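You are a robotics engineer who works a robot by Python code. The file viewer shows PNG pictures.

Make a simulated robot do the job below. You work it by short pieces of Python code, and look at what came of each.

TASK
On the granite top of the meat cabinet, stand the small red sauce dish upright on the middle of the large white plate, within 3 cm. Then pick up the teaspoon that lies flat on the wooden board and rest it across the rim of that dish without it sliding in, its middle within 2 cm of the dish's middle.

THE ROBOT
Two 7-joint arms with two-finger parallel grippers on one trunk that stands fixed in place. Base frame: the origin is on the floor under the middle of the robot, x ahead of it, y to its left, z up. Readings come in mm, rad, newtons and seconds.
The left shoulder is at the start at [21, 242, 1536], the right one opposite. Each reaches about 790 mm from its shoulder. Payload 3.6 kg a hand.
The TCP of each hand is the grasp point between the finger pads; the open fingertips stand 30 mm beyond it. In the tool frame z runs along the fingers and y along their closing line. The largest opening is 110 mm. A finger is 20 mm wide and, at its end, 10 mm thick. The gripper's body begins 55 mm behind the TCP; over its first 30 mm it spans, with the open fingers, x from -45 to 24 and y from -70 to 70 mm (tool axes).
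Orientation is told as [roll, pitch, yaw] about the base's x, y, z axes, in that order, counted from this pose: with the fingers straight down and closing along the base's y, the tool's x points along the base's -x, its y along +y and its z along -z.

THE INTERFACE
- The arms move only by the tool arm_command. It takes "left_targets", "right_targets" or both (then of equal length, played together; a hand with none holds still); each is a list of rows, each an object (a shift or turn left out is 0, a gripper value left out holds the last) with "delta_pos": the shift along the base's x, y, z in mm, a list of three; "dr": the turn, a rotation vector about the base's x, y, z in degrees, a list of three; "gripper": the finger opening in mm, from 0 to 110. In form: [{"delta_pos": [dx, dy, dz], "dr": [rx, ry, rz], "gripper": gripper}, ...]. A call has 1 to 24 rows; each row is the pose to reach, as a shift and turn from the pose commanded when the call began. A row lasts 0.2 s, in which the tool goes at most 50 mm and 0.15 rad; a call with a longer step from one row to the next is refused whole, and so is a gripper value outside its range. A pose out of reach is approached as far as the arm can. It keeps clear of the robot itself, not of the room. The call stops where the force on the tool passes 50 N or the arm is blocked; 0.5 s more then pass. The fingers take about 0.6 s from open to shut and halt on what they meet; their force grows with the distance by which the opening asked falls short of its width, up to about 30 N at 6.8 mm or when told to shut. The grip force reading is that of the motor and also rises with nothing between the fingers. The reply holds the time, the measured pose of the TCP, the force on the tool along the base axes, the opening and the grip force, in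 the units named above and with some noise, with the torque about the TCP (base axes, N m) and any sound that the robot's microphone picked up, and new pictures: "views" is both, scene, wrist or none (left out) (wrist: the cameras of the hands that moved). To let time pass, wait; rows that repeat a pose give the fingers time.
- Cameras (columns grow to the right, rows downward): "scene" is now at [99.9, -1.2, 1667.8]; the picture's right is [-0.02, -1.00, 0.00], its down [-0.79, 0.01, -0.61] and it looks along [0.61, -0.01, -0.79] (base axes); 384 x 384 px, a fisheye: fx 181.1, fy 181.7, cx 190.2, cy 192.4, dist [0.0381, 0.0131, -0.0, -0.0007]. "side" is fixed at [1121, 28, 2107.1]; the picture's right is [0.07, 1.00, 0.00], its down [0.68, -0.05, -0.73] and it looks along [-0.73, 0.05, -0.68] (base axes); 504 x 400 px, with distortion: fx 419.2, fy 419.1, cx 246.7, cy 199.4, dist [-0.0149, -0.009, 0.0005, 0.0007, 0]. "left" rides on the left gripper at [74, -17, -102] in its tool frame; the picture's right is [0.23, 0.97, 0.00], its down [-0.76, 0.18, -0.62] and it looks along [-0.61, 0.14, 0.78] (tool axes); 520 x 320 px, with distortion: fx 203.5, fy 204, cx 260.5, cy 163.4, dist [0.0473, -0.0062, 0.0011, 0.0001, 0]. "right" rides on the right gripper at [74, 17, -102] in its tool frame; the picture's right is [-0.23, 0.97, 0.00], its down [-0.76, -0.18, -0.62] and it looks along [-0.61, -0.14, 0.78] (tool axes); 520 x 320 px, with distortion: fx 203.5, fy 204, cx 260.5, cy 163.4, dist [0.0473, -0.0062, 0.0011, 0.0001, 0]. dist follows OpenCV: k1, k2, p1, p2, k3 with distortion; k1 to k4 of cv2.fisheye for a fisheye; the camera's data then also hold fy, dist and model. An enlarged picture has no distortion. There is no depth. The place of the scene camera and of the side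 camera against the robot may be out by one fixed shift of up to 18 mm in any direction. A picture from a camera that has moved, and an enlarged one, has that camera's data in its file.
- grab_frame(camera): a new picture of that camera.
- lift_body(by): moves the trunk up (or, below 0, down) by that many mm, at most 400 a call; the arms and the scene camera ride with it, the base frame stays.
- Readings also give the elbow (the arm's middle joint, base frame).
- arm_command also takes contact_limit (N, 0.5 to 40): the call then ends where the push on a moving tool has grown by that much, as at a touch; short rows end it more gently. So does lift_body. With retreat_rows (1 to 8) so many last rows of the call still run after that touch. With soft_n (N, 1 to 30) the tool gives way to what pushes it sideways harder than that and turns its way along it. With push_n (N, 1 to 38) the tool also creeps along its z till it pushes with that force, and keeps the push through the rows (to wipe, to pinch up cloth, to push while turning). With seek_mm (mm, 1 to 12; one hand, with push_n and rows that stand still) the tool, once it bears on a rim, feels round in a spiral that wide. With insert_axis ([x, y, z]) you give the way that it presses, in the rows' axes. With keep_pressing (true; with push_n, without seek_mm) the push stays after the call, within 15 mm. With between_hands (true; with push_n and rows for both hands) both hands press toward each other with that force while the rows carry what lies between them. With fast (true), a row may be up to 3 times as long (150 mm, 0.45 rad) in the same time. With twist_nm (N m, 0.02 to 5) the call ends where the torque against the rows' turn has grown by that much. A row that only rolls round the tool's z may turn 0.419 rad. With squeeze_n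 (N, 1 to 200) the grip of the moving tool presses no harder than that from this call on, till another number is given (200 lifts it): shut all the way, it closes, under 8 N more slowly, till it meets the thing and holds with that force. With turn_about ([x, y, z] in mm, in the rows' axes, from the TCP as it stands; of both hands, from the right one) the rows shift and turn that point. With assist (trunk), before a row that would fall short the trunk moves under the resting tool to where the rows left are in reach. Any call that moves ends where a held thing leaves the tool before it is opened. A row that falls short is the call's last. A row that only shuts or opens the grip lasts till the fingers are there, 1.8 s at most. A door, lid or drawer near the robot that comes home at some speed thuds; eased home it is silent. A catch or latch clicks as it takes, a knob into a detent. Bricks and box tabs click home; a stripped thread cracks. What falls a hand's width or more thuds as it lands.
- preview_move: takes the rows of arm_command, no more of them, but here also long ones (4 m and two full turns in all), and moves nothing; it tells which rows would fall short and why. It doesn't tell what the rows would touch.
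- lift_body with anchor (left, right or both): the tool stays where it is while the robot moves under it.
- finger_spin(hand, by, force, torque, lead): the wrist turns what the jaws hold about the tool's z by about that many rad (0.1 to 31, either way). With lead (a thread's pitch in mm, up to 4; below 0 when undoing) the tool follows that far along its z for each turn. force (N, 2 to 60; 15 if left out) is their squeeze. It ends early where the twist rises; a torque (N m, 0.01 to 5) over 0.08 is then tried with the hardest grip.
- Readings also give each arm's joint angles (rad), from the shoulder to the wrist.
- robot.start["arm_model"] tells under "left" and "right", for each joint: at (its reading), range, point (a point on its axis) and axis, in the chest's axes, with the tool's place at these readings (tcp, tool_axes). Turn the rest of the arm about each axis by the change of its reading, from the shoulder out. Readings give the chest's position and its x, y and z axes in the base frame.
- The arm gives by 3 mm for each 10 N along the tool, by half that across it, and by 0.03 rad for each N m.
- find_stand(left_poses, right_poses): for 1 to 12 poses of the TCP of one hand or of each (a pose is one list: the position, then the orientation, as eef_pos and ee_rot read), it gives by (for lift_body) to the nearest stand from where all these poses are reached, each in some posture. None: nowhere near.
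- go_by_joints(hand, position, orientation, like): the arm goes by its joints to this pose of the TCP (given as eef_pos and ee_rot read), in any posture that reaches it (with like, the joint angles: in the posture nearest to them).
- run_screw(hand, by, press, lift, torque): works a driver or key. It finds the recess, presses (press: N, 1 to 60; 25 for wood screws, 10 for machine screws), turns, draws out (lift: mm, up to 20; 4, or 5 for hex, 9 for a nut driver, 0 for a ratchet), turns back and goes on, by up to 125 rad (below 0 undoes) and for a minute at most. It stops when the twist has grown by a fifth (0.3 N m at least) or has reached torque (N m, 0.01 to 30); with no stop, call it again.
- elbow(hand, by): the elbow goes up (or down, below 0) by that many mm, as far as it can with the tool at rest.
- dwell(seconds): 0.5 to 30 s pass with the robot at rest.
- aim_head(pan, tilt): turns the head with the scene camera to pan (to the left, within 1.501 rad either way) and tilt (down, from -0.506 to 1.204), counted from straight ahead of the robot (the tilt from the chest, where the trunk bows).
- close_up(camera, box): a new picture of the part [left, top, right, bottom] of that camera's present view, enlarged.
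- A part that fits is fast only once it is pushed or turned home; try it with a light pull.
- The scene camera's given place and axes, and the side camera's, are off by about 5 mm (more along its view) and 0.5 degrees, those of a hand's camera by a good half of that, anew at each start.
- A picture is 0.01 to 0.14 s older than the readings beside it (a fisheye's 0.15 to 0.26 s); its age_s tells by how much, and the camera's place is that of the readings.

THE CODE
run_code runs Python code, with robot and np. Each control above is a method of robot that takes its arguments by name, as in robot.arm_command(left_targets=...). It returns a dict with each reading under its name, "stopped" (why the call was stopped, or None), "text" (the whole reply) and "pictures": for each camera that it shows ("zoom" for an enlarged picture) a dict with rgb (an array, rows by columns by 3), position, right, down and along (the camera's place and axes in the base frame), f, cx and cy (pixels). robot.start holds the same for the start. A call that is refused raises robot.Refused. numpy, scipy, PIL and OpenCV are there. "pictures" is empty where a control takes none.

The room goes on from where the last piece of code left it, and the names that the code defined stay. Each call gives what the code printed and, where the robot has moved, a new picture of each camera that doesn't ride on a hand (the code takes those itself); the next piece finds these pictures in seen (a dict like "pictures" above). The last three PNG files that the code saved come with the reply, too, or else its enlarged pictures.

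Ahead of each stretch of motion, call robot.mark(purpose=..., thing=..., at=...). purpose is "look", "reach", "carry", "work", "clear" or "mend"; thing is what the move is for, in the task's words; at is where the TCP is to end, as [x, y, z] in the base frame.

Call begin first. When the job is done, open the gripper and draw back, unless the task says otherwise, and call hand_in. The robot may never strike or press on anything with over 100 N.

Request:
begin()

```text
The code runs in /workdir/runs/start0.
t: 0.0
left_eef_pos: [257.2, 508.2, 1641.0]
left_ee_rot: [0.002, 0.0, -0.001]
left_ft_force: [0.6, 0.2, -0.3]
left_wrist_torque: [0.0, 0.0, 0.02]
left_gripper_width: 110.4
left_grasp_force: 0.1
left_joint angles: [2.059, -0.037, 1.073, 1.587, -0.131, 2.702, 0.187]
left_elbow: [290.5, 256.1, 1694.3]
right_eef_pos: [272.8, -82.2, 1622.4]
right_ee_rot: [0.002, 0.002, 0.0]
right_ft_force: [-0.3, 0.0, -0.8]
right_wrist_torque: [-0.01, 0.0, 0.01]
right_gripper_width: 110.0
right_grasp_force: 0.0
right_joint angles: [2.155, 0.443, -1.271, 1.857, -1.796, 2.419, -2.45]
right_elbow: [263.7, -348.3, 1706.2]
trunk travel left (down, up): [-649.0, 114.0]
chest position: [1.2, 0.3, 1536.1]
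chest axes: [[1.0, 0.0004, -0.0034], [-0.0004, 1.0, -0.0001], [0.0034, 0.0001, 1.0]]
head pan, tilt: [-0.016, 0.915]
at 0 s; pictures: scene, side
```

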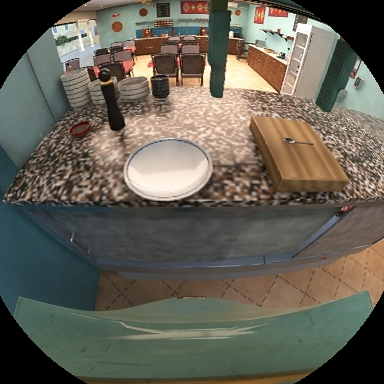

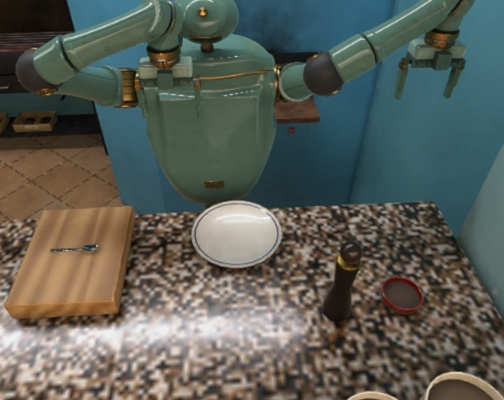

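```python
import cv2, json
from PIL import Image
s=robot.start
print(s.keys())
for k,p in s['pictures'].items():
    print(k,{a:(b if a!='rgb' else b.shape) for a,b in p.items()})
print(s['arm_model'])
def save(p,name,scale=1):
    im=Image.fromarray(p['rgb'] if isinstance(p,dict) else p)
    if scale!=1: im=im.resize((int(im.width*scale),int(im.height*scale)),Image.LANCZOS)
    im.save(name)
Z={}
def zoom(cam,box,name):
    r=robot.close_up(camera=cam,box=box)
    p=r['pictures']['zoom']; Z[name]=p
    print(name,{a:(b if a!='rgb' else b.shape) for a,b in p.items()})
    save(p,name+'.png')
    return p
zoom('side',[355,250,445,340],'s_dish')
zoom('side',[30,205,120,295],'s_spoon')
zoom('side',[177,175,297,295],'s_plate')
```

```text
dict_keys(['stopped', 'text', 't', 'left_eef_pos', 'left_ee_rot', 'left_ft_force', 'left_wrist_torque', 'left_gripper_width', 'left_grasp_force', 'left_joint angles', 'left_elbow', 'right_eef_pos', 'right_ee_rot', 'right_ft_force', 'right_wrist_torque', 'right_gripper_width', 'right_grasp_force', 'right_joint angles', 'right_elbow', 'trunk travel left (down, up)', 'chest position', 'chest axes', 'head pan, tilt', 'pictures', 'arm_model'])
scene {'position': array([ 9.9900e+01, -1.2000e+00,  1.6678e+03]), 'right': array([-1.530e-02, -9.999e-01,  1.000e-04]), 'down': array([-0.7924,  0.0121, -0.6099]), 'along': array([ 0.6098, -0.0094, -0.7925]), 'f': 181.1, 'cx': 190.2, 'cy': 192.4, 'fy': 181.7, 'dist': array([ 0.0381,  0.0131, -0.    , -0.0007]), 'model': 'fisheye', 'age_s': 0.214, 'rgb': (384, 384, 3)}
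right {'position': array([ 200.8,  -65.9, 1725.2]), 'right': array([2.270e-01, 9.739e-01, 4.000e-04]), 'down': array([ 0.7626, -0.1781,  0.6218]), 'along': array([ 0.6057, -0.1408, -0.7832]), 'f': 203.5, 'cx': 260.5, 'cy': 163.4, 'fy': 204.0, 'dist': array([ 0.0473, -0.0062,  0.0011,  0.0001,  0.    ]), 'model': 'radial', 'age_s': 0.039, 'rgb': (320, 520, 3)}
left {'position': array([ 184.1,  491.6, 1743.7]), 'right': array([-2.273e-01,  9.738e-01, -6.000e-04]), 'down': array([0.7606, 0.1779, 0.6243]), 'along': array([ 0.6081,  0.1414, -0.7812]), 'f': 203.5, 'cx': 260.5, 'cy': 163.4, 'fy': 204.0, 'dist': array([ 0.0473, -0.0062,  0.0011,  0.0001,  0.    ]), 'model': 'radial', 'age_s': 0.024, 'rgb': (320, 520, 3)}
side {'position': array([1121. ,   28. , 2107.1]), 'right': array([0.0707, 0.9975, 0.    ]), 'down': array([ 0.6776, -0.048 , -0.7338]), 'along': array([-0.732 ,  0.0519, -0.6793]), 'f': 419.2, 'cx': 246.7, 'cy': 199.4, 'fy': 419.1, 'dist': array([-0.0149, -0.009 ,  0.0005,  0.0007,  0.    ]), 'model': 'radial', 'age_s': 0.075, 'rgb': (400, 504, 3)}
{'left': {'at': [2.05949, -0.03595, 1.07303, 1.58633, -0.13125, 2.70247, 0.18675], 'range': [[-1.15192, 2.96706], [-0.40143, 2.56563], [-2.56563, 2.56563], [0.03491, 2.51327], [-2.86234, 2.86234], [-2.86234, 2.86234], [-3.00197, 3.00197]], 'point': [[19.5, 173.5, 0.3], [19.5, 241.6, 0.3], [102.0, 238.2, 44.2], [289.0, 256.0, 159.5], [295.3, 336.3, 212.9], [254.1, 508.3, 296.9], [254.3, 508.4, 241.9]], 'axis': [[0.0, -1.0, -0.0001], [-0.4697, -0.0001, 0.8828], [-0.8822, 0.0359, -0.4694], [-0.4278, -0.4773, 0.7676], [0.2102, -0.8785, -0.4291], [-0.1625, -0.8516, 0.4983], [-0.0037, -0.0015, 1.0]], 'slides': [False, False, False, False, False, False, False], 'tcp': [254.8, 508.6, 106.9], 'tool_axes': [[-1.0, -0.0002, -0.0037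], [-0.0002, 1.0, 0.0015], [0.0037, 0.0015, -1.0]]}, 'right': {'at': [2.15566, 0.44401, -1.27008, 1.85738, -1.79647, 2.4192, -2.45062], 'range': [[-1.15192, 2.96706], [-0.40143, 2.56563], [-2.56563, 2.56563], [0.03491, 2.51327], [-2.86234, 2.86234], [-2.86234, 2.86234], [-3.00197, 3.00197]], 'point': [[19.5, -173.8, 0.2], [19.5, -241.8, 0.2], [89.9, -282.1, 46.9], [259.5, -350.7, 169.6], [278.2, -268.2, 216.4], [270.1, -82.4, 277.7], [270.2, -82.3, 222.7]], 'axis': [[0.0, -1.0, -0.0001], [0.5523, 0.0001, -0.8336], [0.7528, -0.4296, 0.4987], [-0.6336, -0.2676, 0.7259], [-0.0417, 0.9487, 0.3133], [-0.5501, 0.6683, -0.5007], [0.0023, 0.0011, -1.0]], 'slides': [False, False, False, False, False, False, False], 'tcp': [270.5, -82.2, 87.7], 'tool_axes': [[-1.0, 0.0009, -0.0023], [0.0009, 1.0, 0.0011], [0.0023, 0.0011, -1.0]]}}
s_dish {'position': array([1121. ,   28. , 2107.1]), 'right': array([0.0707, 0.9975, 0.    ]), 'down': array([ 0.6776, -0.048 , -0.7338]), 'along': array([-0.732 ,  0.0519, -0.6793]), 'f': 1828.7, 'cx': -419.0, 'cy': -220.9, 'age_s': 0.075, 'rgb': (396, 504, 3)}
s_spoon {'position': array([1121. ,   28. , 2107.1]), 'right': array([0.0707, 0.9975, 0.    ]), 'down': array([ 0.6776, -0.048 , -0.7338]), 'along': array([-0.732 ,  0.0519, -0.6793]), 'f': 1830.3, 'cx': 1005.4, 'cy': -24.4, 'age_s': 0.075, 'rgb': (396, 504, 3)}
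s_plate {'position': array([1121. ,   28. , 2107.1]), 'right': array([0.0707, 0.9975, 0.    ]), 'down': array([ 0.6776, -0.048 , -0.7338]), 'along': array([-0.732 ,  0.0519, -0.6793]), 'f': 1379.7, 'cx': 284.0, 'cy': 80.3, 'age_s': 0.075, 'rgb': (396, 504, 3)}
at 0 s; pictures: s_dish.png, s_spoon.png, s_plate.png
```

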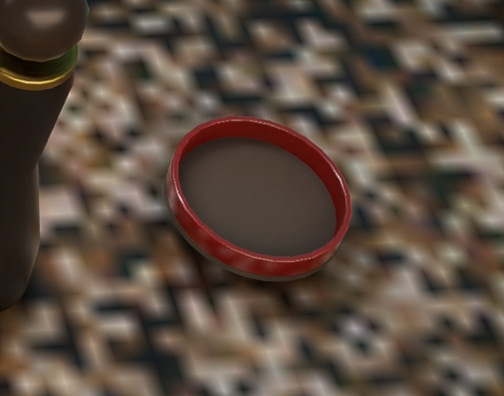

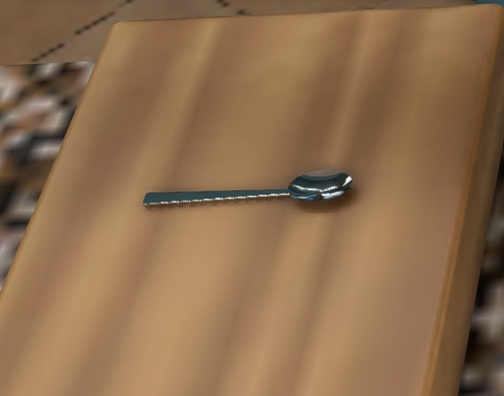

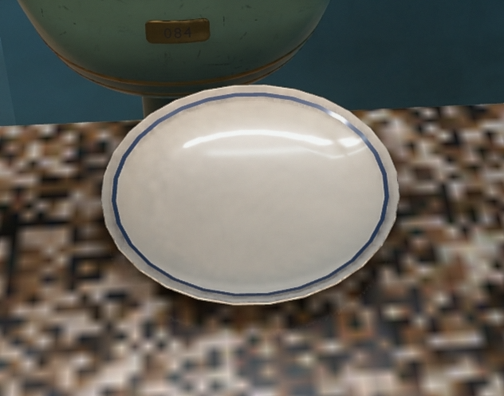

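```python
zoom('scene',[50,100,114,164],'h_dish')
zoom('scene',[266,110,330,174],'h_spoon')
zoom('scene',[115,115,225,225],'h_plate')
```

```text
h_dish {'position': array([ 9.9900e+01, -1.2000e+00,  1.6678e+03]), 'right': array([-1.530e-02, -9.999e-01,  1.000e-04]), 'down': array([-0.7924,  0.0121, -0.6099]), 'along': array([ 0.6098, -0.0094, -0.7925]), 'f': 651.9, 'cx': 675.2, 'cy': 467.9, 'age_s': 0.214, 'rgb': (384, 384, 3)}
h_spoon {'position': array([ 9.9900e+01, -1.2000e+00,  1.6678e+03]), 'right': array([-1.530e-02, -9.999e-01,  1.000e-04]), 'down': array([-0.7924,  0.0121, -0.6099]), 'along': array([ 0.6098, -0.0094, -0.7925]), 'f': 676.5, 'cx': -299.9, 'cy': 428.9, 'age_s': 0.214, 'rgb': (384, 384, 3)}
h_plate {'position': array([ 9.9900e+01, -1.2000e+00,  1.6678e+03]), 'right': array([-1.530e-02, -9.999e-01,  1.000e-04]), 'down': array([-0.7924,  0.0121, -0.6099]), 'along': array([ 0.6098, -0.0094, -0.7925]), 'f': 574.1, 'cx': 266.1, 'cy': 273.6, 'age_s': 0.214, 'rgb': (384, 384, 3)}
at 0 s; pictures: h_dish.png, h_spoon.png, h_plate.png
```

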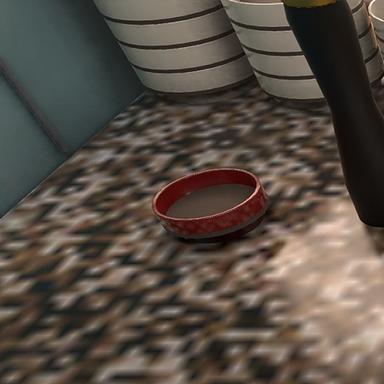

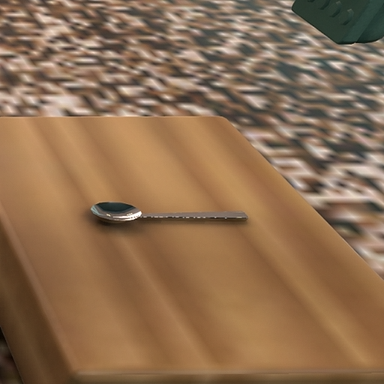

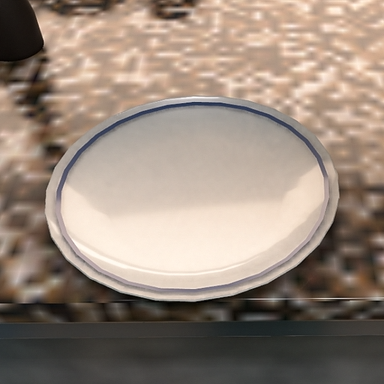

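```python
L0=robot.grab_frame(camera='left')['pictures']['left']; R0=robot.grab_frame(camera='right')['pictures']['right']
save(L0,'L0.png',2); save(R0,'R0.png',2); save(s['pictures']['scene'],'H0.png',3)
```

```text
at 0 s; pictures: L0.png, R0.png, H0.png
```

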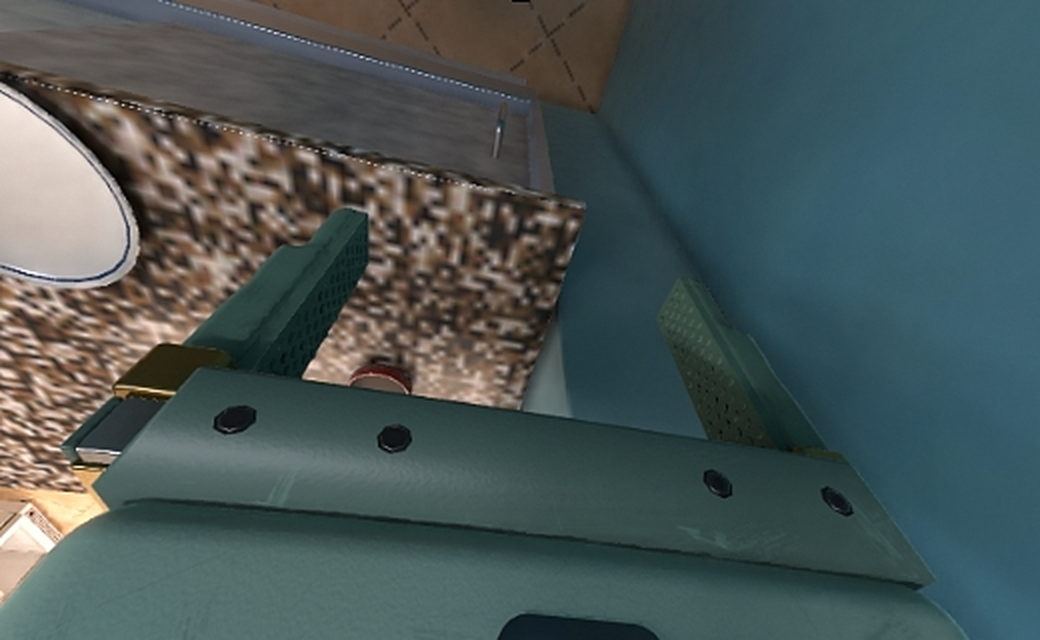

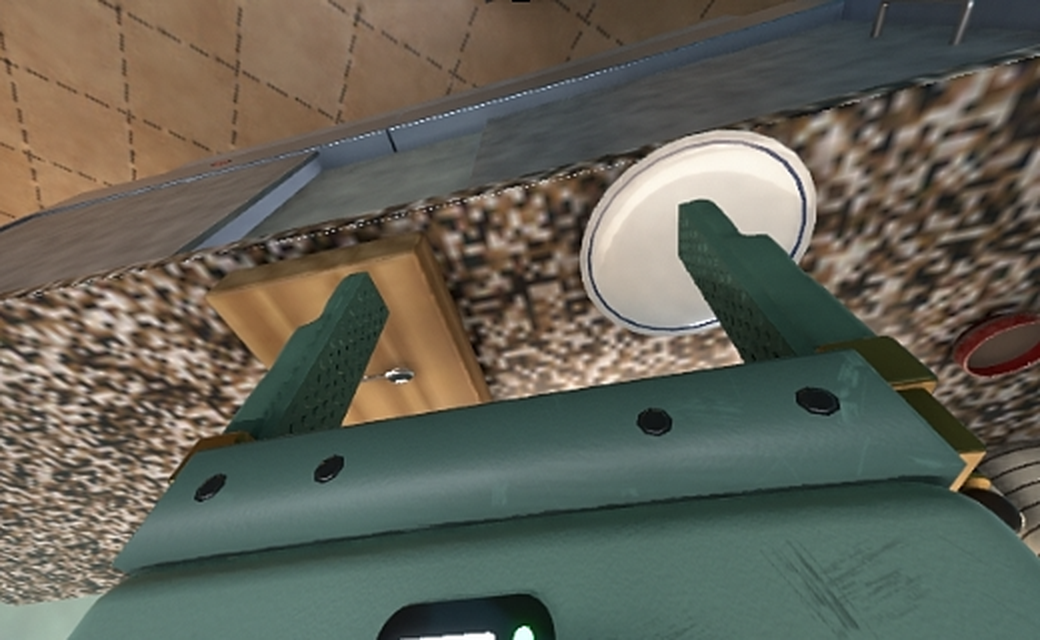

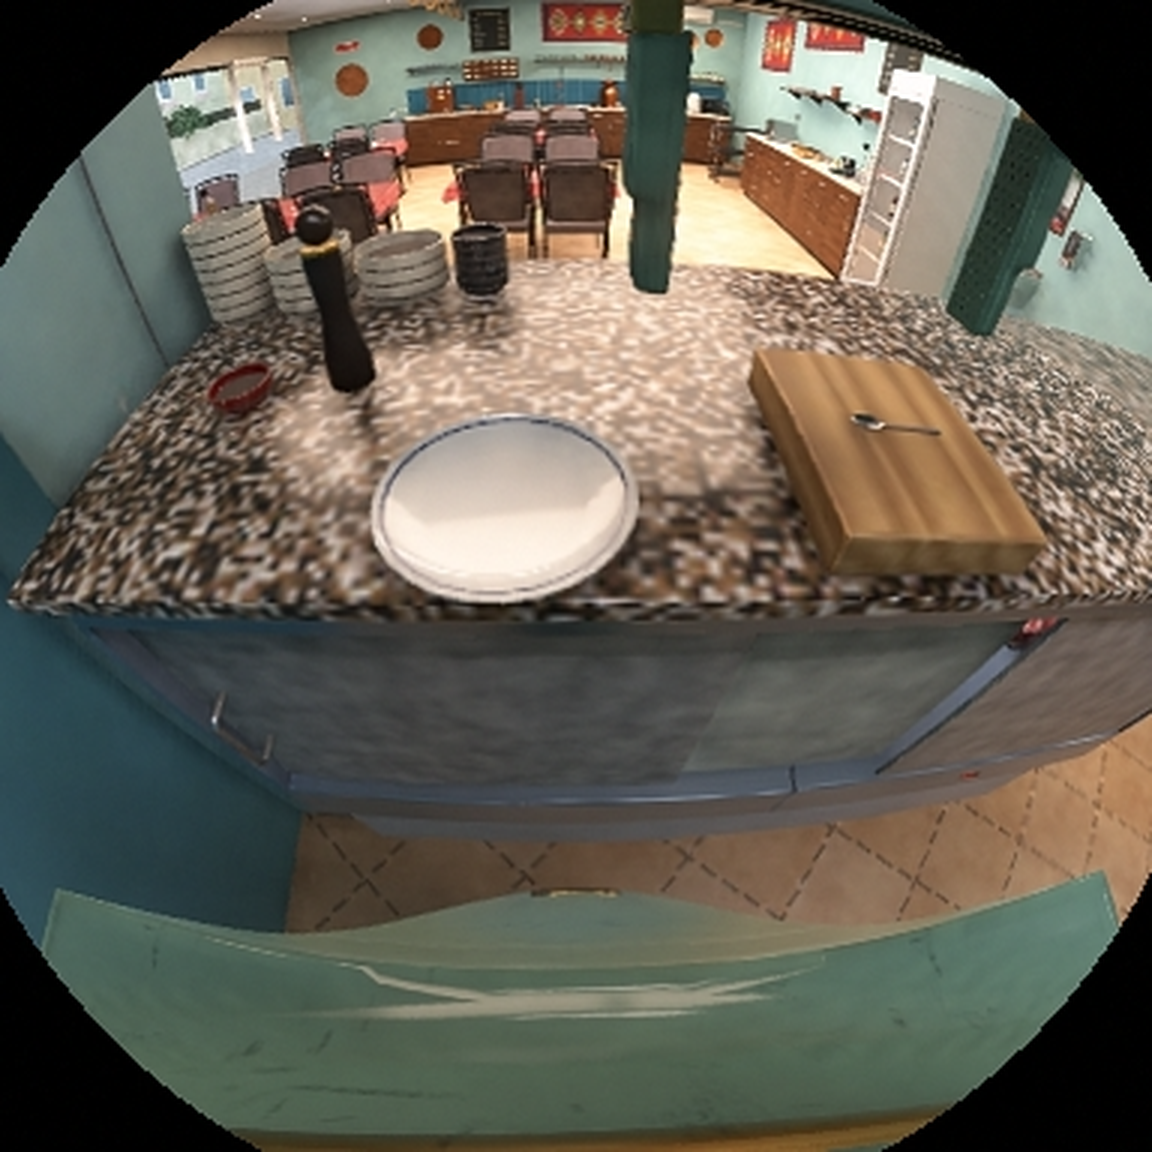

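```python
from scipy.optimize import least_squares
from scipy.spatial.transform import Rotation as Rot
def KD(p):
    K=np.array([[p['f'],0,p['cx']],[0,p.get('fy',p['f']),p['cy']],[0,0,1.]])
    return K,p.get('dist',None),p.get('model',None)
def Rc(p): return np.array([p['right'],p['down'],p['along']],float)
def ray(p,uv):
    K,D,m=KD(p); uv=np.array(uv,float).reshape(-1,1,2)
    if m=='fisheye': n=cv2.fisheye.undistortPoints(uv,K,np.array(D,float))
    elif m is not None: n=cv2.undistortPoints(uv,K,np.array(D,float))
    else: n=cv2.undistortPoints(uv,K,None)
    n=n.reshape(-1,2); d=np.c_[n,np.ones(len(n))]@Rc(p)
    d/=np.linalg.norm(d,axis=1,keepdims=True)
    return d if len(d)>1 else d[0]
def proj(p,P):
    K,D,m=KD(p); P=np.array(P,float).reshape(-1,3)
    c=((P-p['position'])@Rc(p).T).reshape(-1,1,3)
    if m=='fisheye': u=cv2.fisheye.projectPoints(c,np.zeros(3),np.zeros(3),K,np.array(D,float))[0]
    else: u=cv2.projectPoints(c,np.zeros(3),np.zeros(3),K,None if D is None else np.array(D,float))[0]
    u=u.reshape(-1,2)
    return u if len(u)>1 else u[0]
def tri(obs):
    A=np.zeros((3,3));b=np.zeros(3)
    for p,uv in obs:
        d=ray(p,uv); M=np.eye(3)-np.outer(d,d); A+=M; b+=M@p['position']
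    X=np.linalg.solve(A,b)
    return X,[round(float(np.linalg.norm(np.cross(X-p['position'],ray(p,uv)))),1) for p,uv in obs]
def onz(p,uv,z):
    d=ray(p,uv)
    if d.ndim==1: return p['position']+d*(z-p['position'][2])/d[2]
    return p['position']+d*((z-p['position'][2])/d[:,2])[:,None]
np.set_printoptions(precision=1,suppress=True)
print('dish',tri([(Z['s_dish'],(261,188)),(Z['h_dish'],(206,195))]))
print('plate',tri([(Z['s_plate'],(251,189)),(Z['h_plate'],(193,187))]))
print('spoon end',tri([(Z['s_spoon'],(144,200)),(Z['h_spoon'],(246,215))]))
print('spoon tip',tri([(Z['s_spoon'],(353,181)),(Z['h_spoon'],(91,209))]))
print('spoon neck',tri([(Z['s_spoon'],(289,192)),(Z['h_spoon'],(142,214))]))
S0=s['pictures']['side'];H0=s['pictures']['scene']
print('mill top',tri([(S0,(350,251)),(H0,(314/3,226/3))]))
print('corner',tri([(S0,(434,202)),(H0,(9/3,603/3)),(L0,(585/2,205/2))]))
zoom('right',[280,50,420,180],'r_plate')
zoom('left',[160,160,220,210],'l_dish')
zoom('right',[165,160,225,210],'r_spoon')
```

```text
dish (array([ 633.1,  391.8, 1366.3]), [1.8, 1.8])
plate (array([ 426.8,   51.7, 1354.7]), [1.0, 1.0])
spoon end (array([ 484.8, -369.3, 1393.7]), [4.3, 4.3])
spoon tip (array([ 485.6, -263.1, 1399.4]), [3.8, 3.8])
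spoon neck (array([ 485.2, -297.6, 1394.8]), [5.3, 5.3])
mill top (array([ 649.2,  246.4, 1531.9]), [0.2, 0.2])
corner (array([ 330.8,  594.1, 1334. ]), [2.6, 2.8, 0.4])
r_plate {'position': array([ 200.8,  -65.9, 1725.2]), 'right': array([0.2, 1. , 0. ]), 'down': array([ 0.8, -0.2,  0.6]), 'along': array([ 0.6, -0.1, -0.8]), 'f': 509.2, 'cx': 41.4, 'cy': 279.5, 'age_s': 0.039, 'rgb': (321, 520, 3)}
l_dish {'position': array([ 184.1,  491.6, 1743.7]), 'right': array([-0.2,  1. , -0. ]), 'down': array([0.8, 0.2, 0.6]), 'along': array([ 0.6,  0.1, -0.8]), 'f': 1315.4, 'cx': 711.5, 'cy': 22.0, 'age_s': 0.024, 'rgb': (321, 520, 3)}
r_spoon {'position': array([ 200.8,  -65.9, 1725.2]), 'right': array([0.2, 1. , 0. ]), 'down': array([ 0.8, -0.2,  0.6]), 'along': array([ 0.6, -0.1, -0.8]), 'f': 1315.4, 'cx': 679.7, 'cy': 22.0, 'age_s': 0.039, 'rgb': (321, 520, 3)}
at 0 s; pictures: r_plate.png, l_dish.png, r_spoon.png
```

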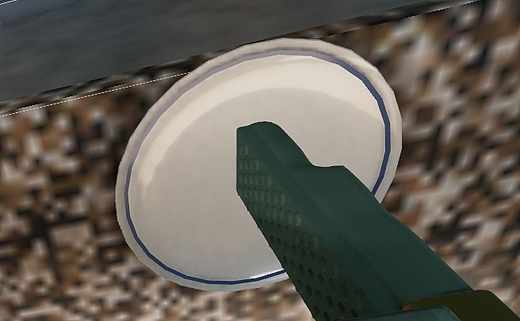

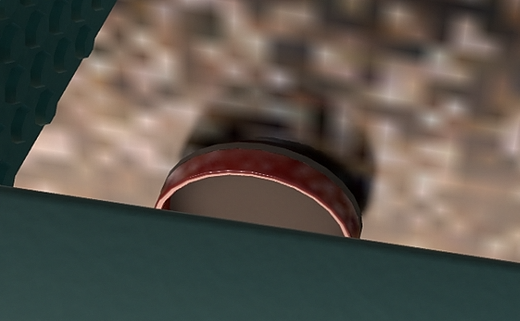

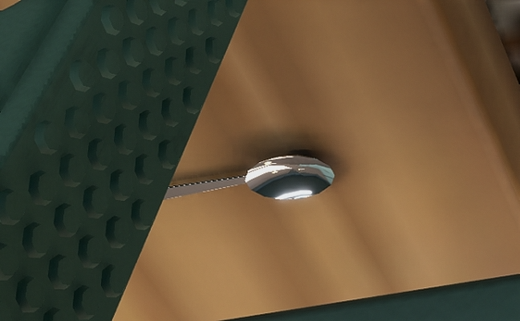

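```python
np.set_printoptions(precision=3,suppress=True)
def zoom(cam,box,name,scale=2,show=True):
    r=robot.close_up(camera=cam,box=box)
    p=r['pictures']['zoom']; Z[name]=p
    if show: save(p,name+'.png',scale)
    return p
zoom('side',[367,268,437,323],'s_dish2')
zoom('scene',[63,113,97,147],'h_dish2')
zoom('right',[460,145,520,200],'r_dish')
```

```text
at 0 s; pictures: s_dish2.png, h_dish2.png, r_dish.png
```

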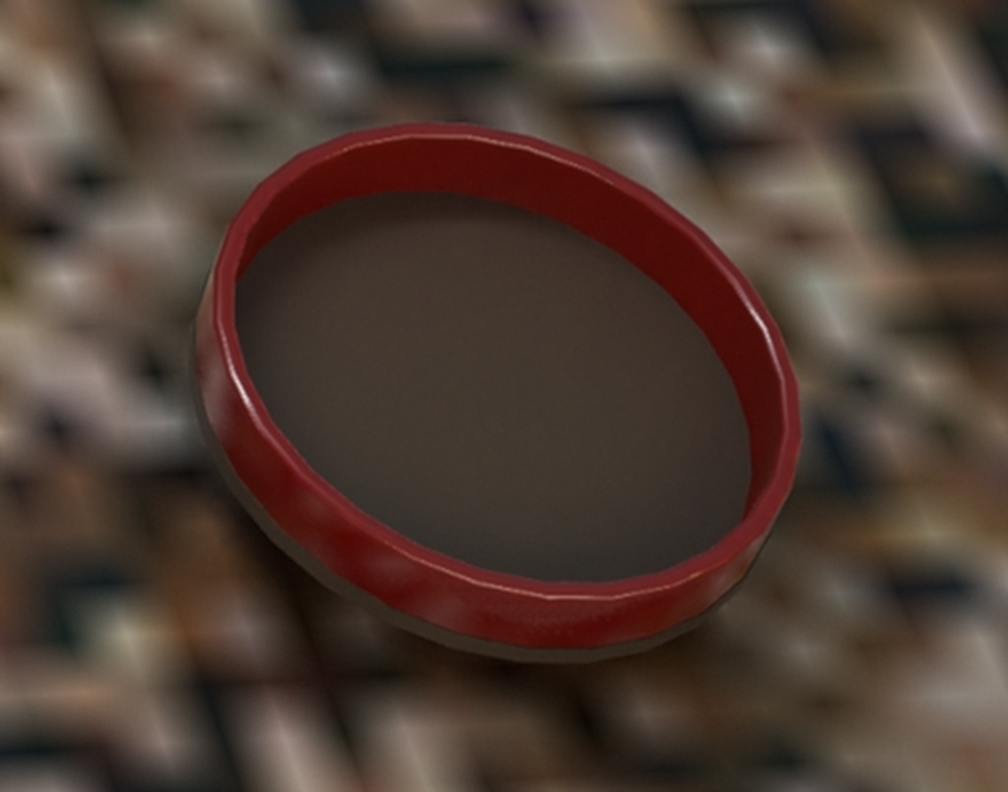

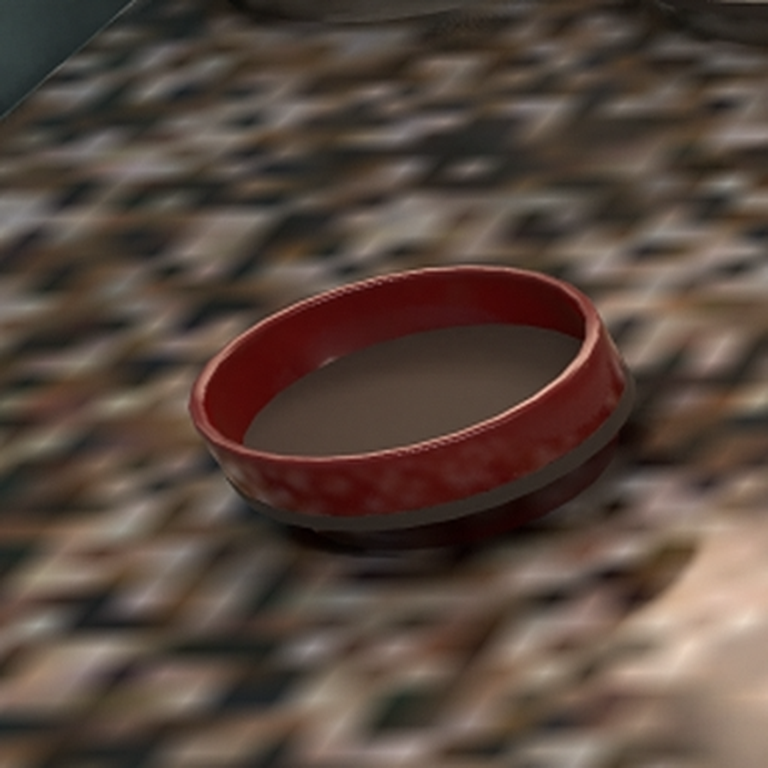

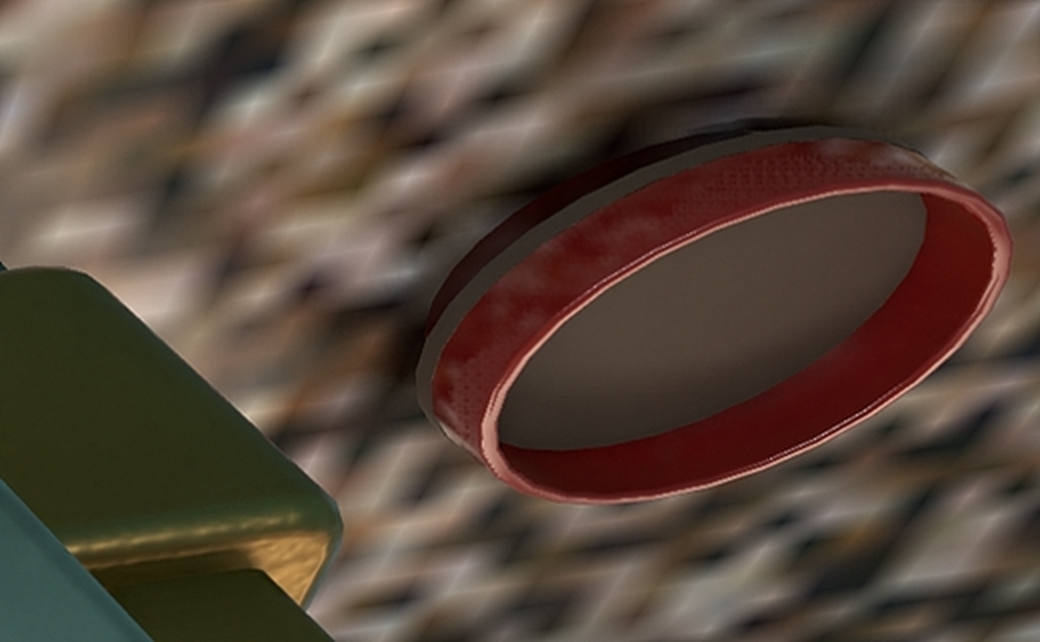

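```python
dish_pts={
's_dish2':np.array([(430,131),(520,143),(610,180),(690,235),(760,315),(790,400),(783,480),(748,535),(680,577),(570,592),(480,579),(390,542),(310,477),(245,392),(222,300),(240,222),(300,163),(360,139)])/2,
'h_dish2':np.array([(198,405),(225,353),(300,305),(380,278),(470,268),(540,277),(585,305),(593,340),(560,385),(490,425),(410,451),(320,461),(250,455),(212,434)])/2,
'r_dish':np.array([(489,440),(512,372),(570,310),(650,255),(750,211),(850,188),(930,185),(985,210),(1002,255),(975,320),(910,383),(820,438),(720,480),(610,500),(530,490)])/2,
'l_dish':np.array([(160,205),(175,187),(205,176),(240,173),(280,182),(315,199),(340,221),(347,235)]),
}
def fitc(p,pts,z):
    P=onz(p,pts,z)[:,:2]
    r=least_squares(lambda c:np.linalg.norm(P-c[:2],axis=1)-c[2],[*P.mean(0),40])
    return r.x,np.std(r.fun)
for z in (1355,1360,1365,1370):
    print(z)
    for k,v in dish_pts.items(): print('  ',k,*fitc(Z[k],v,z))
plate_pts={
's_plate':np.array([(103,200),(112,160),(140,122),(190,94),(250,85),(310,94),(360,120),(390,160),(399,200),(385,242),(350,277),(300,298),(250,304),(195,298),(145,273),(113,236)]),
'h_plate':np.array([(46,205),(55,168),(90,128),(140,104),(200,96),(260,104),(310,130),(335,168),(339,200),(325,240),(290,272),(240,294),(185,302),(125,294),(80,269),(53,236)]),
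'r_plate':np.array([(116,205),(125,155),(155,105),(200,66),(250,44),(300,38),(350,48),(387,78),(402,125),(397,170),(280,281),(230,291),(180,285),(140,262),(121,232)]),
}
for z in (1345,1350,1355,1360):
    print(z)
    for k,v in plate_pts.items(): print('  ',k,*fitc(Z[k],v,z))
zoom('side',[385,20,485,110],'s_lg')
zoom('side',[120,45,220,135],'s_rg')
zoom('scene',[190,40,254,104],'h_rg')
```

```text
1355
   s_dish2 [626.238 395.419  40.861] 0.2879724901507038
   h_dish2 [657.577 409.927  42.829] 0.38275106684964183
   r_dish [648.751 410.654  42.012] 0.23027736334373175
   l_dish [651.648 394.978  41.908] 0.3161191608593978
1360
   s_dish2 [629.527 392.977  40.589] 0.2860580340268528
   h_dish2 [648.662 403.355  42.145] 0.3766329231979588
   r_dish [642.701 404.217  41.445] 0.22716718825806245
   l_dish [645.634 396.221  41.369] 0.3120527965571172
1365
   s_dish2 [632.817 390.534  40.318] 0.2841435779029977
   h_dish2 [639.748 396.784  41.46 ] 0.370514779546264
   r_dish [636.651 397.781  40.877] 0.22405701317238086
   l_dish [639.619 397.464  40.83 ] 0.30798643225485217
1370
   s_dish2 [636.106 388.091  40.046] 0.2822291217791349
   h_dish2 [630.834 390.212  40.775] 0.36439663589457766
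   r_dish [630.601 391.344  40.31 ] 0.22094683808670443
   l_dish [633.605 398.707  40.291] 0.3039200679525494
1345
   s_plate [414.861  53.134 111.218] 0.8741732122448233
   h_plate [441.914  51.599 117.296] 1.014406946454301
   r_plate [438.137  59.956 114.256] 0.6612747126129062
1350
   s_plate [419.494  52.969 110.488] 0.8684379202080609
   h_plate [436.617  50.781 115.479] 0.9986943233679716
   r_plate [435.015  58.301 112.753] 0.6525783066080116
1355
   s_plate [424.127  52.804 109.758] 0.8627026281713032
   h_plate [431.319  49.963 113.662] 0.9829817002816115
   r_plate [431.894  56.646 111.251] 0.6438819006031066
1360
   s_plate [428.76   52.64  109.029] 0.8569673361345264
   h_plate [426.021  49.145 111.845] 0.9672690771952687
   r_plate [428.773  54.99  109.748] 0.6351854945981917
at 0 s; pictures: s_lg.png, s_rg.png, h_rg.png
```

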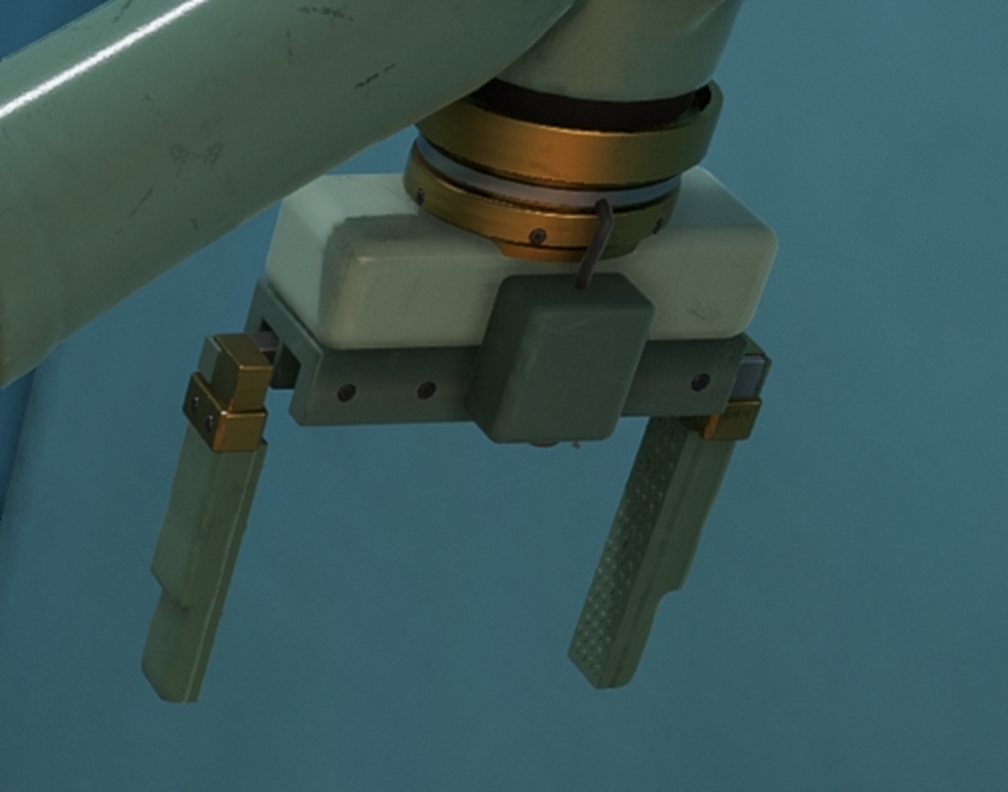

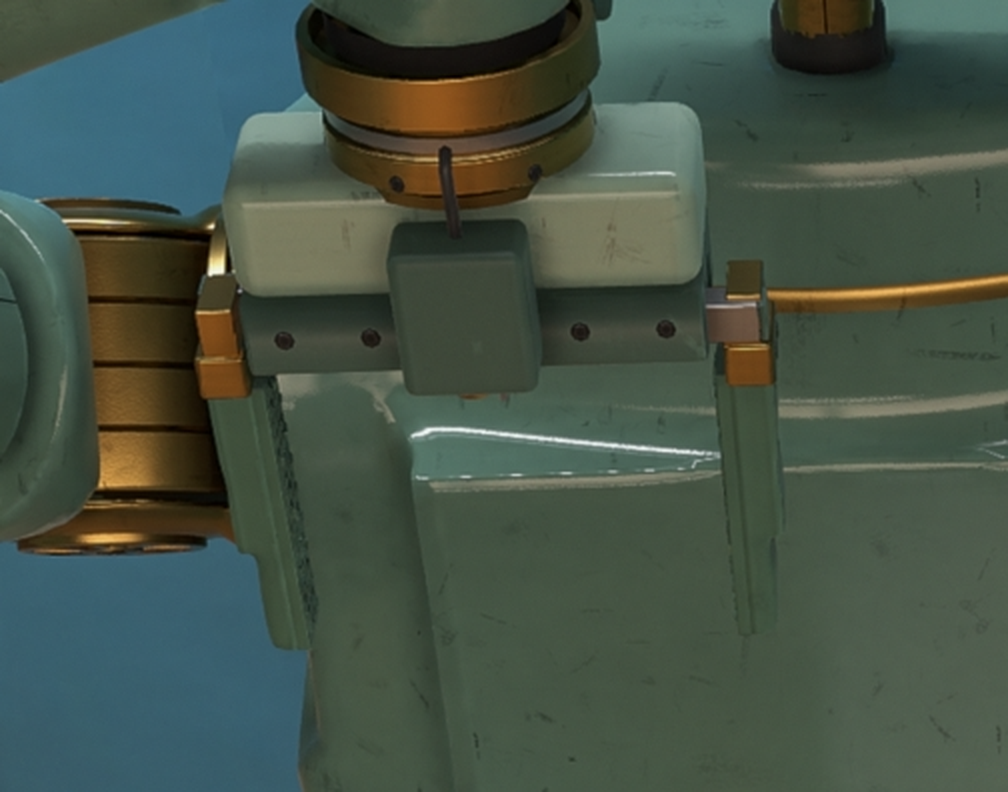

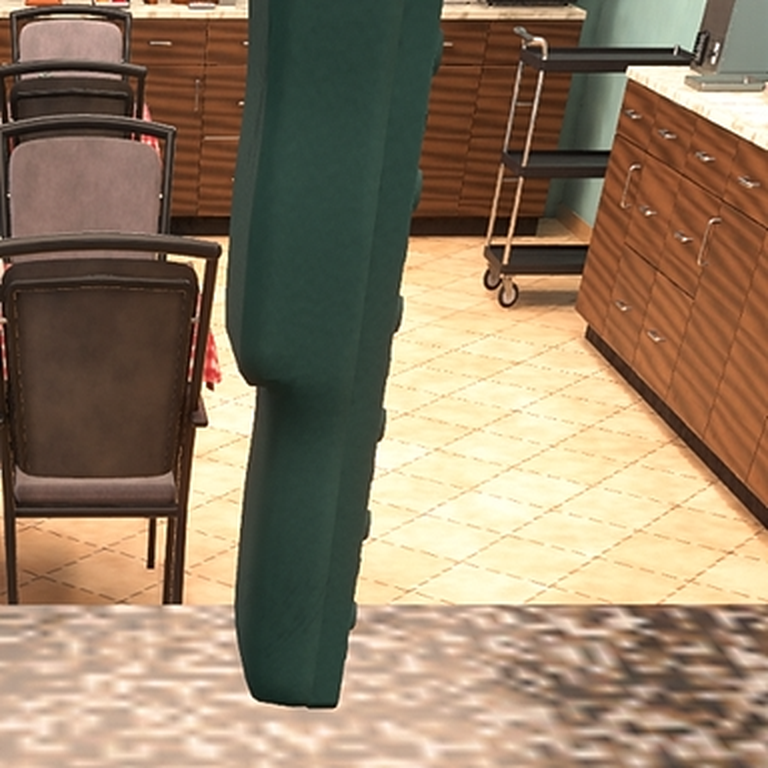

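```python
R00=np.diag([-1.,1,-1])
def Rtool(rpy): return Rot.from_euler('xyz',rpy).as_matrix()@R00
def tips(pos,rpy,w):
    R=Rtool(rpy); out=[]
    for sy in(-1,1):
        for sx in(-1,1):
            out.append(np.array(pos)+R@np.array([10*sx,sy*w/2,30]))
    return np.array(out)
tl=tips(s['left_eef_pos'],s['left_ee_rot'],110); tr=tips(s['right_eef_pos'],s['right_ee_rot'],110)
print(proj(Z['s_lg'],tl)*2); print(proj(Z['s_rg'],tr)*2); print(proj(Z['h_rg'],tr)*2)
print(proj(L0,tl)*2); print(proj(R0,tr)*2)
zoom('side',[300,220,504,400],'s_area')
zoom('scene',[30,50,160,170],'h_area')
zoom('scene',[245,100,355,205],'h_board')
```

```text
[[205.526 701.483]
 [180.874 665.05 ]
 [599.244 686.644]
 [568.986 650.627]]
[[318.551 655.526]
 [326.143 614.849]
 [741.015 638.862]
 [742.232 598.667]]
[[1089.475  690.087]
 [1168.957  761.181]
 [ 256.323  693.857]
 [ 272.414  765.78 ]]
[[366.313 253.482]
 [365.87  200.924]
 [647.81  309.924]
 [670.568 267.482]]
[[394.115 308.125]
 [371.359 265.351]
 [676.922 252.099]
 [677.551 199.072]]
at 0 s; pictures: s_area.png, h_area.png, h_board.png
```

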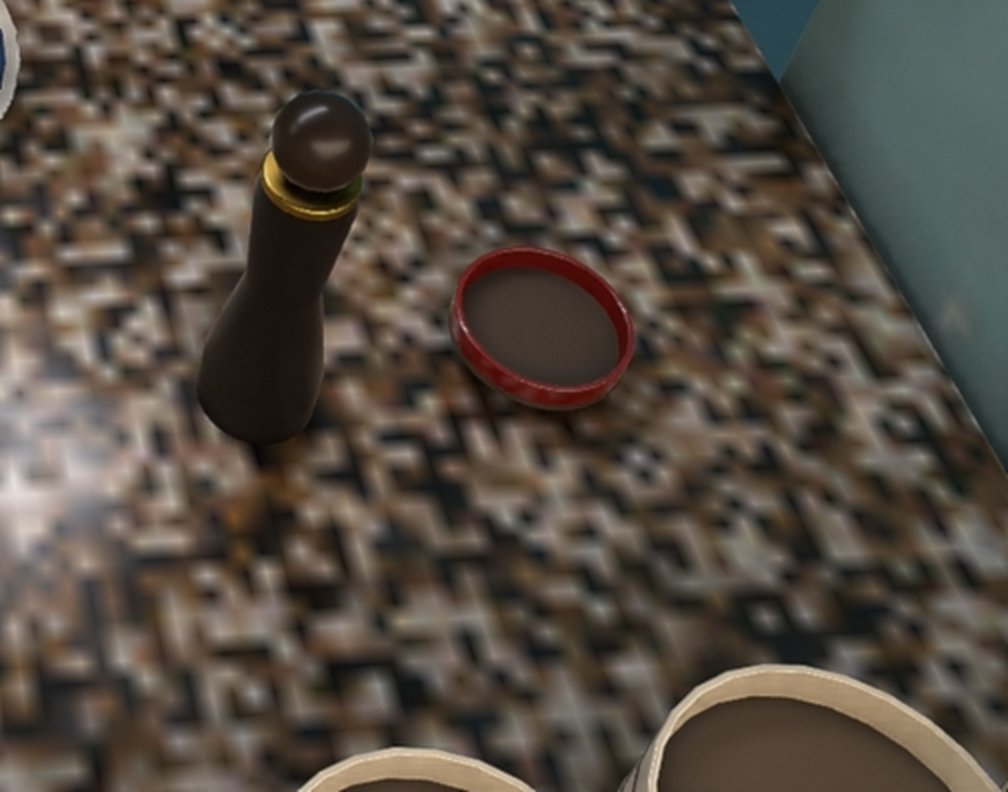

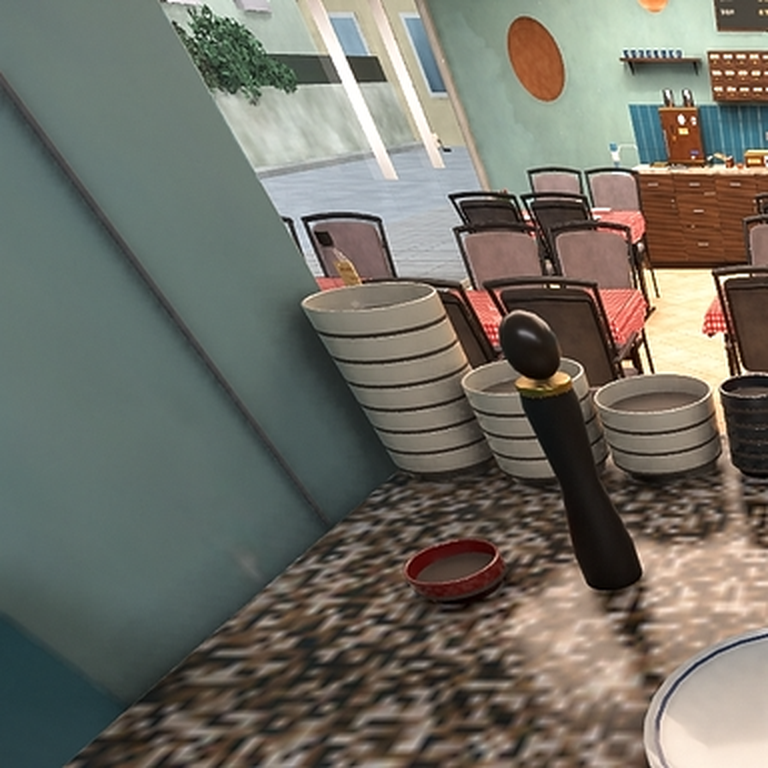

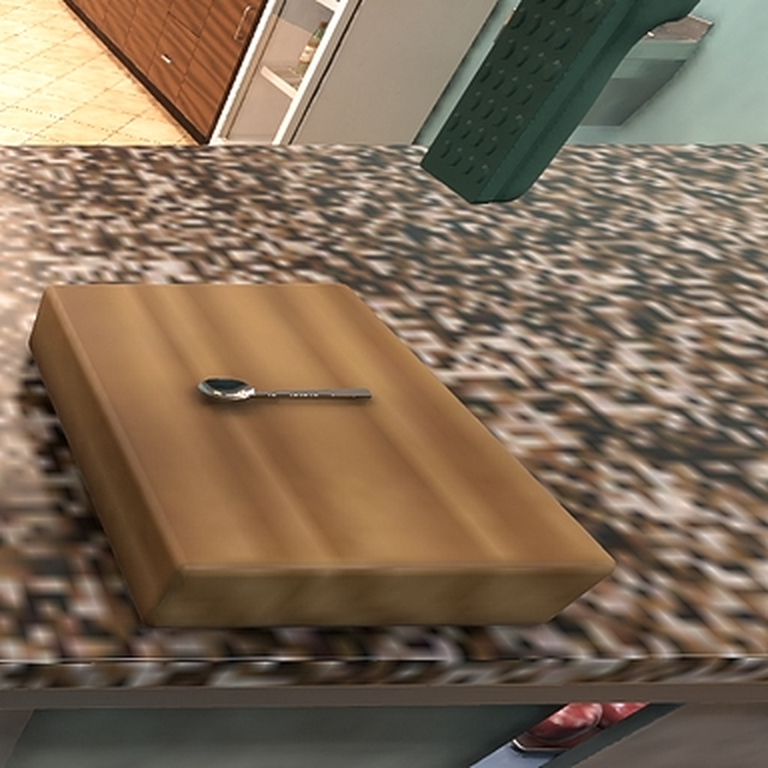

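```python
def ortho(p,x0,x1,y0,y1,z,res=1.0):
    xs=np.arange(x1,x0,-res); ys=np.arange(y1,y0,-res)
    X,Y=np.meshgrid(xs,ys,indexing='ij')
    u=proj(p,np.c_[X.ravel(),Y.ravel(),np.full(X.size,z)]).astype(np.float32)
    return cv2.remap(p['rgb'],u[:,0].reshape(X.shape),u[:,1].reshape(X.shape),cv2.INTER_CUBIC)
def g(im): 
    a=cv2.cvtColor(im,cv2.COLOR_RGB2GRAY).astype(np.float32); return cv2.GaussianBlur(a,(0,0),1.5)-cv2.GaussianBlur(a,(0,0),12)
def shift(pa,pb,box,z,m=20):
    x0,x1,y0,y1=box
    a=g(ortho(pa,x0,x1,y0,y1,z)); b=g(ortho(pb,x0-m,x1+m,y0-m,y1+m,z))
    r=cv2.matchTemplate(b,a,cv2.TM_CCOEFF_NORMED); i,j=np.unravel_index(r.argmax(),r.shape)
    return int(m-i),int(m-j),round(float(r.max()),2)
zoom('left',[185,90,300,200],'l_tab',show=False)
zoom('side',[340,195,480,290],'s_tab',show=False)
zoom('right',[215,85,305,190],'r_tab',show=False)
zoom('side',[115,200,215,290],'s_tab2',show=False)
for z in (1326,1330,1334,1338,1342):
    print(z,shift(Z['l_tab'],Z['s_tab'],(380,500,430,550),z),shift(Z['r_tab'],Z['s_tab2'],(370,490,-170,-90),z))
print('wall',onz(Z['s_area'],np.array([(732,5),(800,120),(1005,465)])/2,1335))
print('mill base',onz(Z['s_area'],np.array([(198,385),(262,443),(322,380)])/2,1335))
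for pitch in (0,-15,-20,-25,-30):
    for yaw in (0,15):
        r=robot.find_stand(left_poses=[[637-20*np.sin(np.radians(-pitch)),397,1374,0,np.radians(pitch),np.radians(yaw)]])
        print(pitch,yaw,r['text'])
```

```text
1326 (-20, 3, 0.77) (-20, -2, 0.66)
1330 (-17, 0, 0.97) (-18, -3, 0.97)
1334 (-11, -2, 0.97) (-13, -3, 0.97)
1338 (-5, -5, 0.98) (-7, -2, 0.98)
1342 (1, -7, 0.98) (-1, -2, 0.99)
wall [[ 407.256  591.033 1335.   ]
 [ 496.517  591.462 1335.   ]
 [ 709.335  592.954 1335.   ]]
mill base [[ 639.883  223.586 1335.   ]
 [ 673.257  247.438 1335.   ]
 [ 641.393  284.555 1335.   ]]
0 0 by: None
0 15 by: None
-15 0 by: None
-15 15 by: None
-20 0 by: 0.0
-20 15 by: 0.0
-25 0 by: 0.0
-25 15 by: 0.0
-30 0 by: 0.0
-30 15 by: 0.0
at 0 s; pictures: scene, side, 023_zoom.png, 024_zoom.png, 025_zoom.png
```

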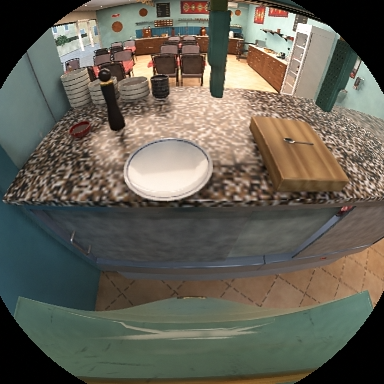

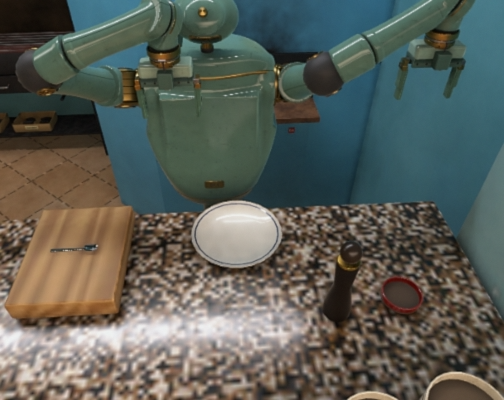

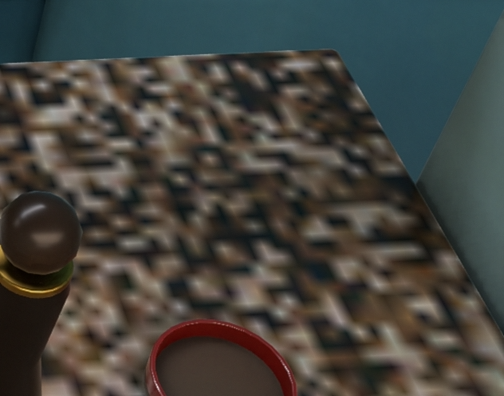

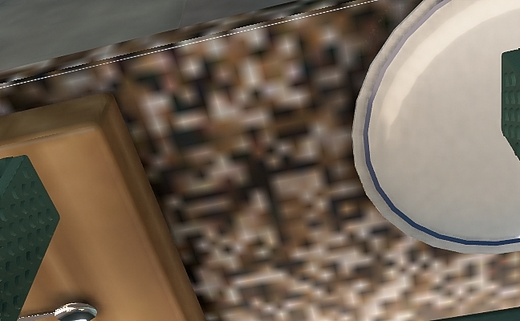

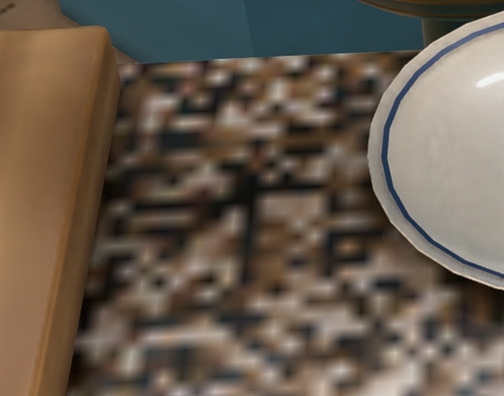

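```python
from scipy.interpolate import CubicSpline, PchipInterpolator
from scipy.spatial.transform import Slerp
CMD={h:[np.array(s[h+'_eef_pos'],float),Rot.from_euler('xyz',s[h+'_ee_rot'])] for h in('left','right')}
def E(r,p,y): return Rot.from_euler('xyz',[r,p,y],degrees=True)
def plan(hand,wps,rot=None,step=42,rstep=0.13,grip=None,g0=None,ease=True,start=None,nmin=2,rspan=(0,1)):
    p0,r0=start or CMD[hand]
    P=np.array([p0]+[np.array(w,float) for w in wps])
    t=np.r_[0,np.cumsum(np.maximum(np.linalg.norm(np.diff(P,axis=0),axis=1),1e-3))]
    f=PchipInterpolator(t,P) 
    tt=np.linspace(0,t[-1],600); Q=f(tt); a=np.r_[0,np.cumsum(np.linalg.norm(np.diff(Q,axis=0),axis=1))]
    r1=rot if rot is not None else r0
    rv=(r1*r0.inv()).as_rotvec()
    for n in range(nmin,60):
        u=np.arange(1,n+1)/n
        if ease and n>3:
            v=np.minimum(1,np.minimum(np.arange(1,n+1),np.arange(n,0,-1))/2.5); u=np.cumsum(v)/v.sum()
        pts=f(np.interp(u*a[-1],a,tt))
        ur=np.clip((u-rspan[0])/(rspan[1]-rspan[0]),0,1)
        if np.linalg.norm(np.diff(np.vstack([p0,pts]),axis=0),axis=1).max()<=step and np.diff(np.r_[0,ur]).max()*np.linalg.norm(rv)<=rstep: break
    rows=[]
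    for k in range(n):
        row={'delta_pos':(pts[k]-p0).tolist(),'dr':np.degrees(rv*ur[k]).tolist()}
        if grip is not None: row['gripper']=float(grip if g0 is None else g0+(grip-g0)*u[k])
        rows.append(row)
    return rows
def go(hand,rows,**kw):
    r=robot.arm_command(**{hand+'_targets':rows},**kw)
    if r['stopped']: CMD[hand]=[np.array(r[hand+'_eef_pos'],float),Rot.from_euler('xyz',r[hand+'_ee_rot'])]
    else: CMD[hand]=[CMD[hand][0]+np.array(rows[-1].get('delta_pos',[0,0,0])),Rot.from_rotvec(rows[-1].get('dr',[0,0,0]),degrees=True)*CMD[hand][1]]
    print(r['text']); return r
def longrows(hand,poses):
    p0,r0=CMD[hand]
    return [{'delta_pos':(np.array(p)-p0).tolist(),'dr':(r*r0.inv()).as_rotvec(degrees=True).tolist()} for p,r in poses]
Rg=E(0,-24,10); zt=Rg.apply([0,0,-1])
G=np.array([637,397,1359])-20*zt; PRE=G-75*zt
print(G,PRE)
for yaw in(10,-10,-25):
    Rp=E(0,-24,yaw); Pp=np.array([429,54,1364])-20*Rp.apply([0,0,-1])
    r=robot.preview_move(left_targets=longrows('left',[(PRE,Rg),(G,Rg),(G+[-15,0,60],Rg),(Pp+[0,0,50],Rp),(Pp,Rp)]))
    print(yaw,r['text'])
rows=plan('left',[[500,420,1560],PRE],Rg); print(len(rows))
r=robot.preview_move(left_targets=rows); print(r)
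```

```text
[ 628.989  395.587 1377.271] [ 598.947  390.29  1445.787]
10 left hand would fall short: row 4, 5 (row 4: joint 2, 6 at its end (1 is at the shoulder); short by 217.0 mm and 0.0 rad; another posture of the arm reaches the last pose; with assist the robot looks for a place from which the rows are in reach)
-10 left hand would fall short: row 4, 5 (row 4: joint 2, 6 at its end (1 is at the shoulder); short by 223.0 mm and 0.192 rad; another posture of the arm reaches the last pose; with assist the robot looks for a place from which the rows are in reach)
-25 left hand would fall short: row 4, 5 (row 4: joint 2, 6 at its end (1 is at the shoulder); short by 227.0 mm and 0.367 rad; another posture of the arm reaches the last pose; with assist the robot looks for a place from which the rows are in reach)
12
{'stopped': None, 'text': 'every row is in reach', 'every row is in reach': '', 'pictures': {}}
at 0 s; pictures: scene, side
```

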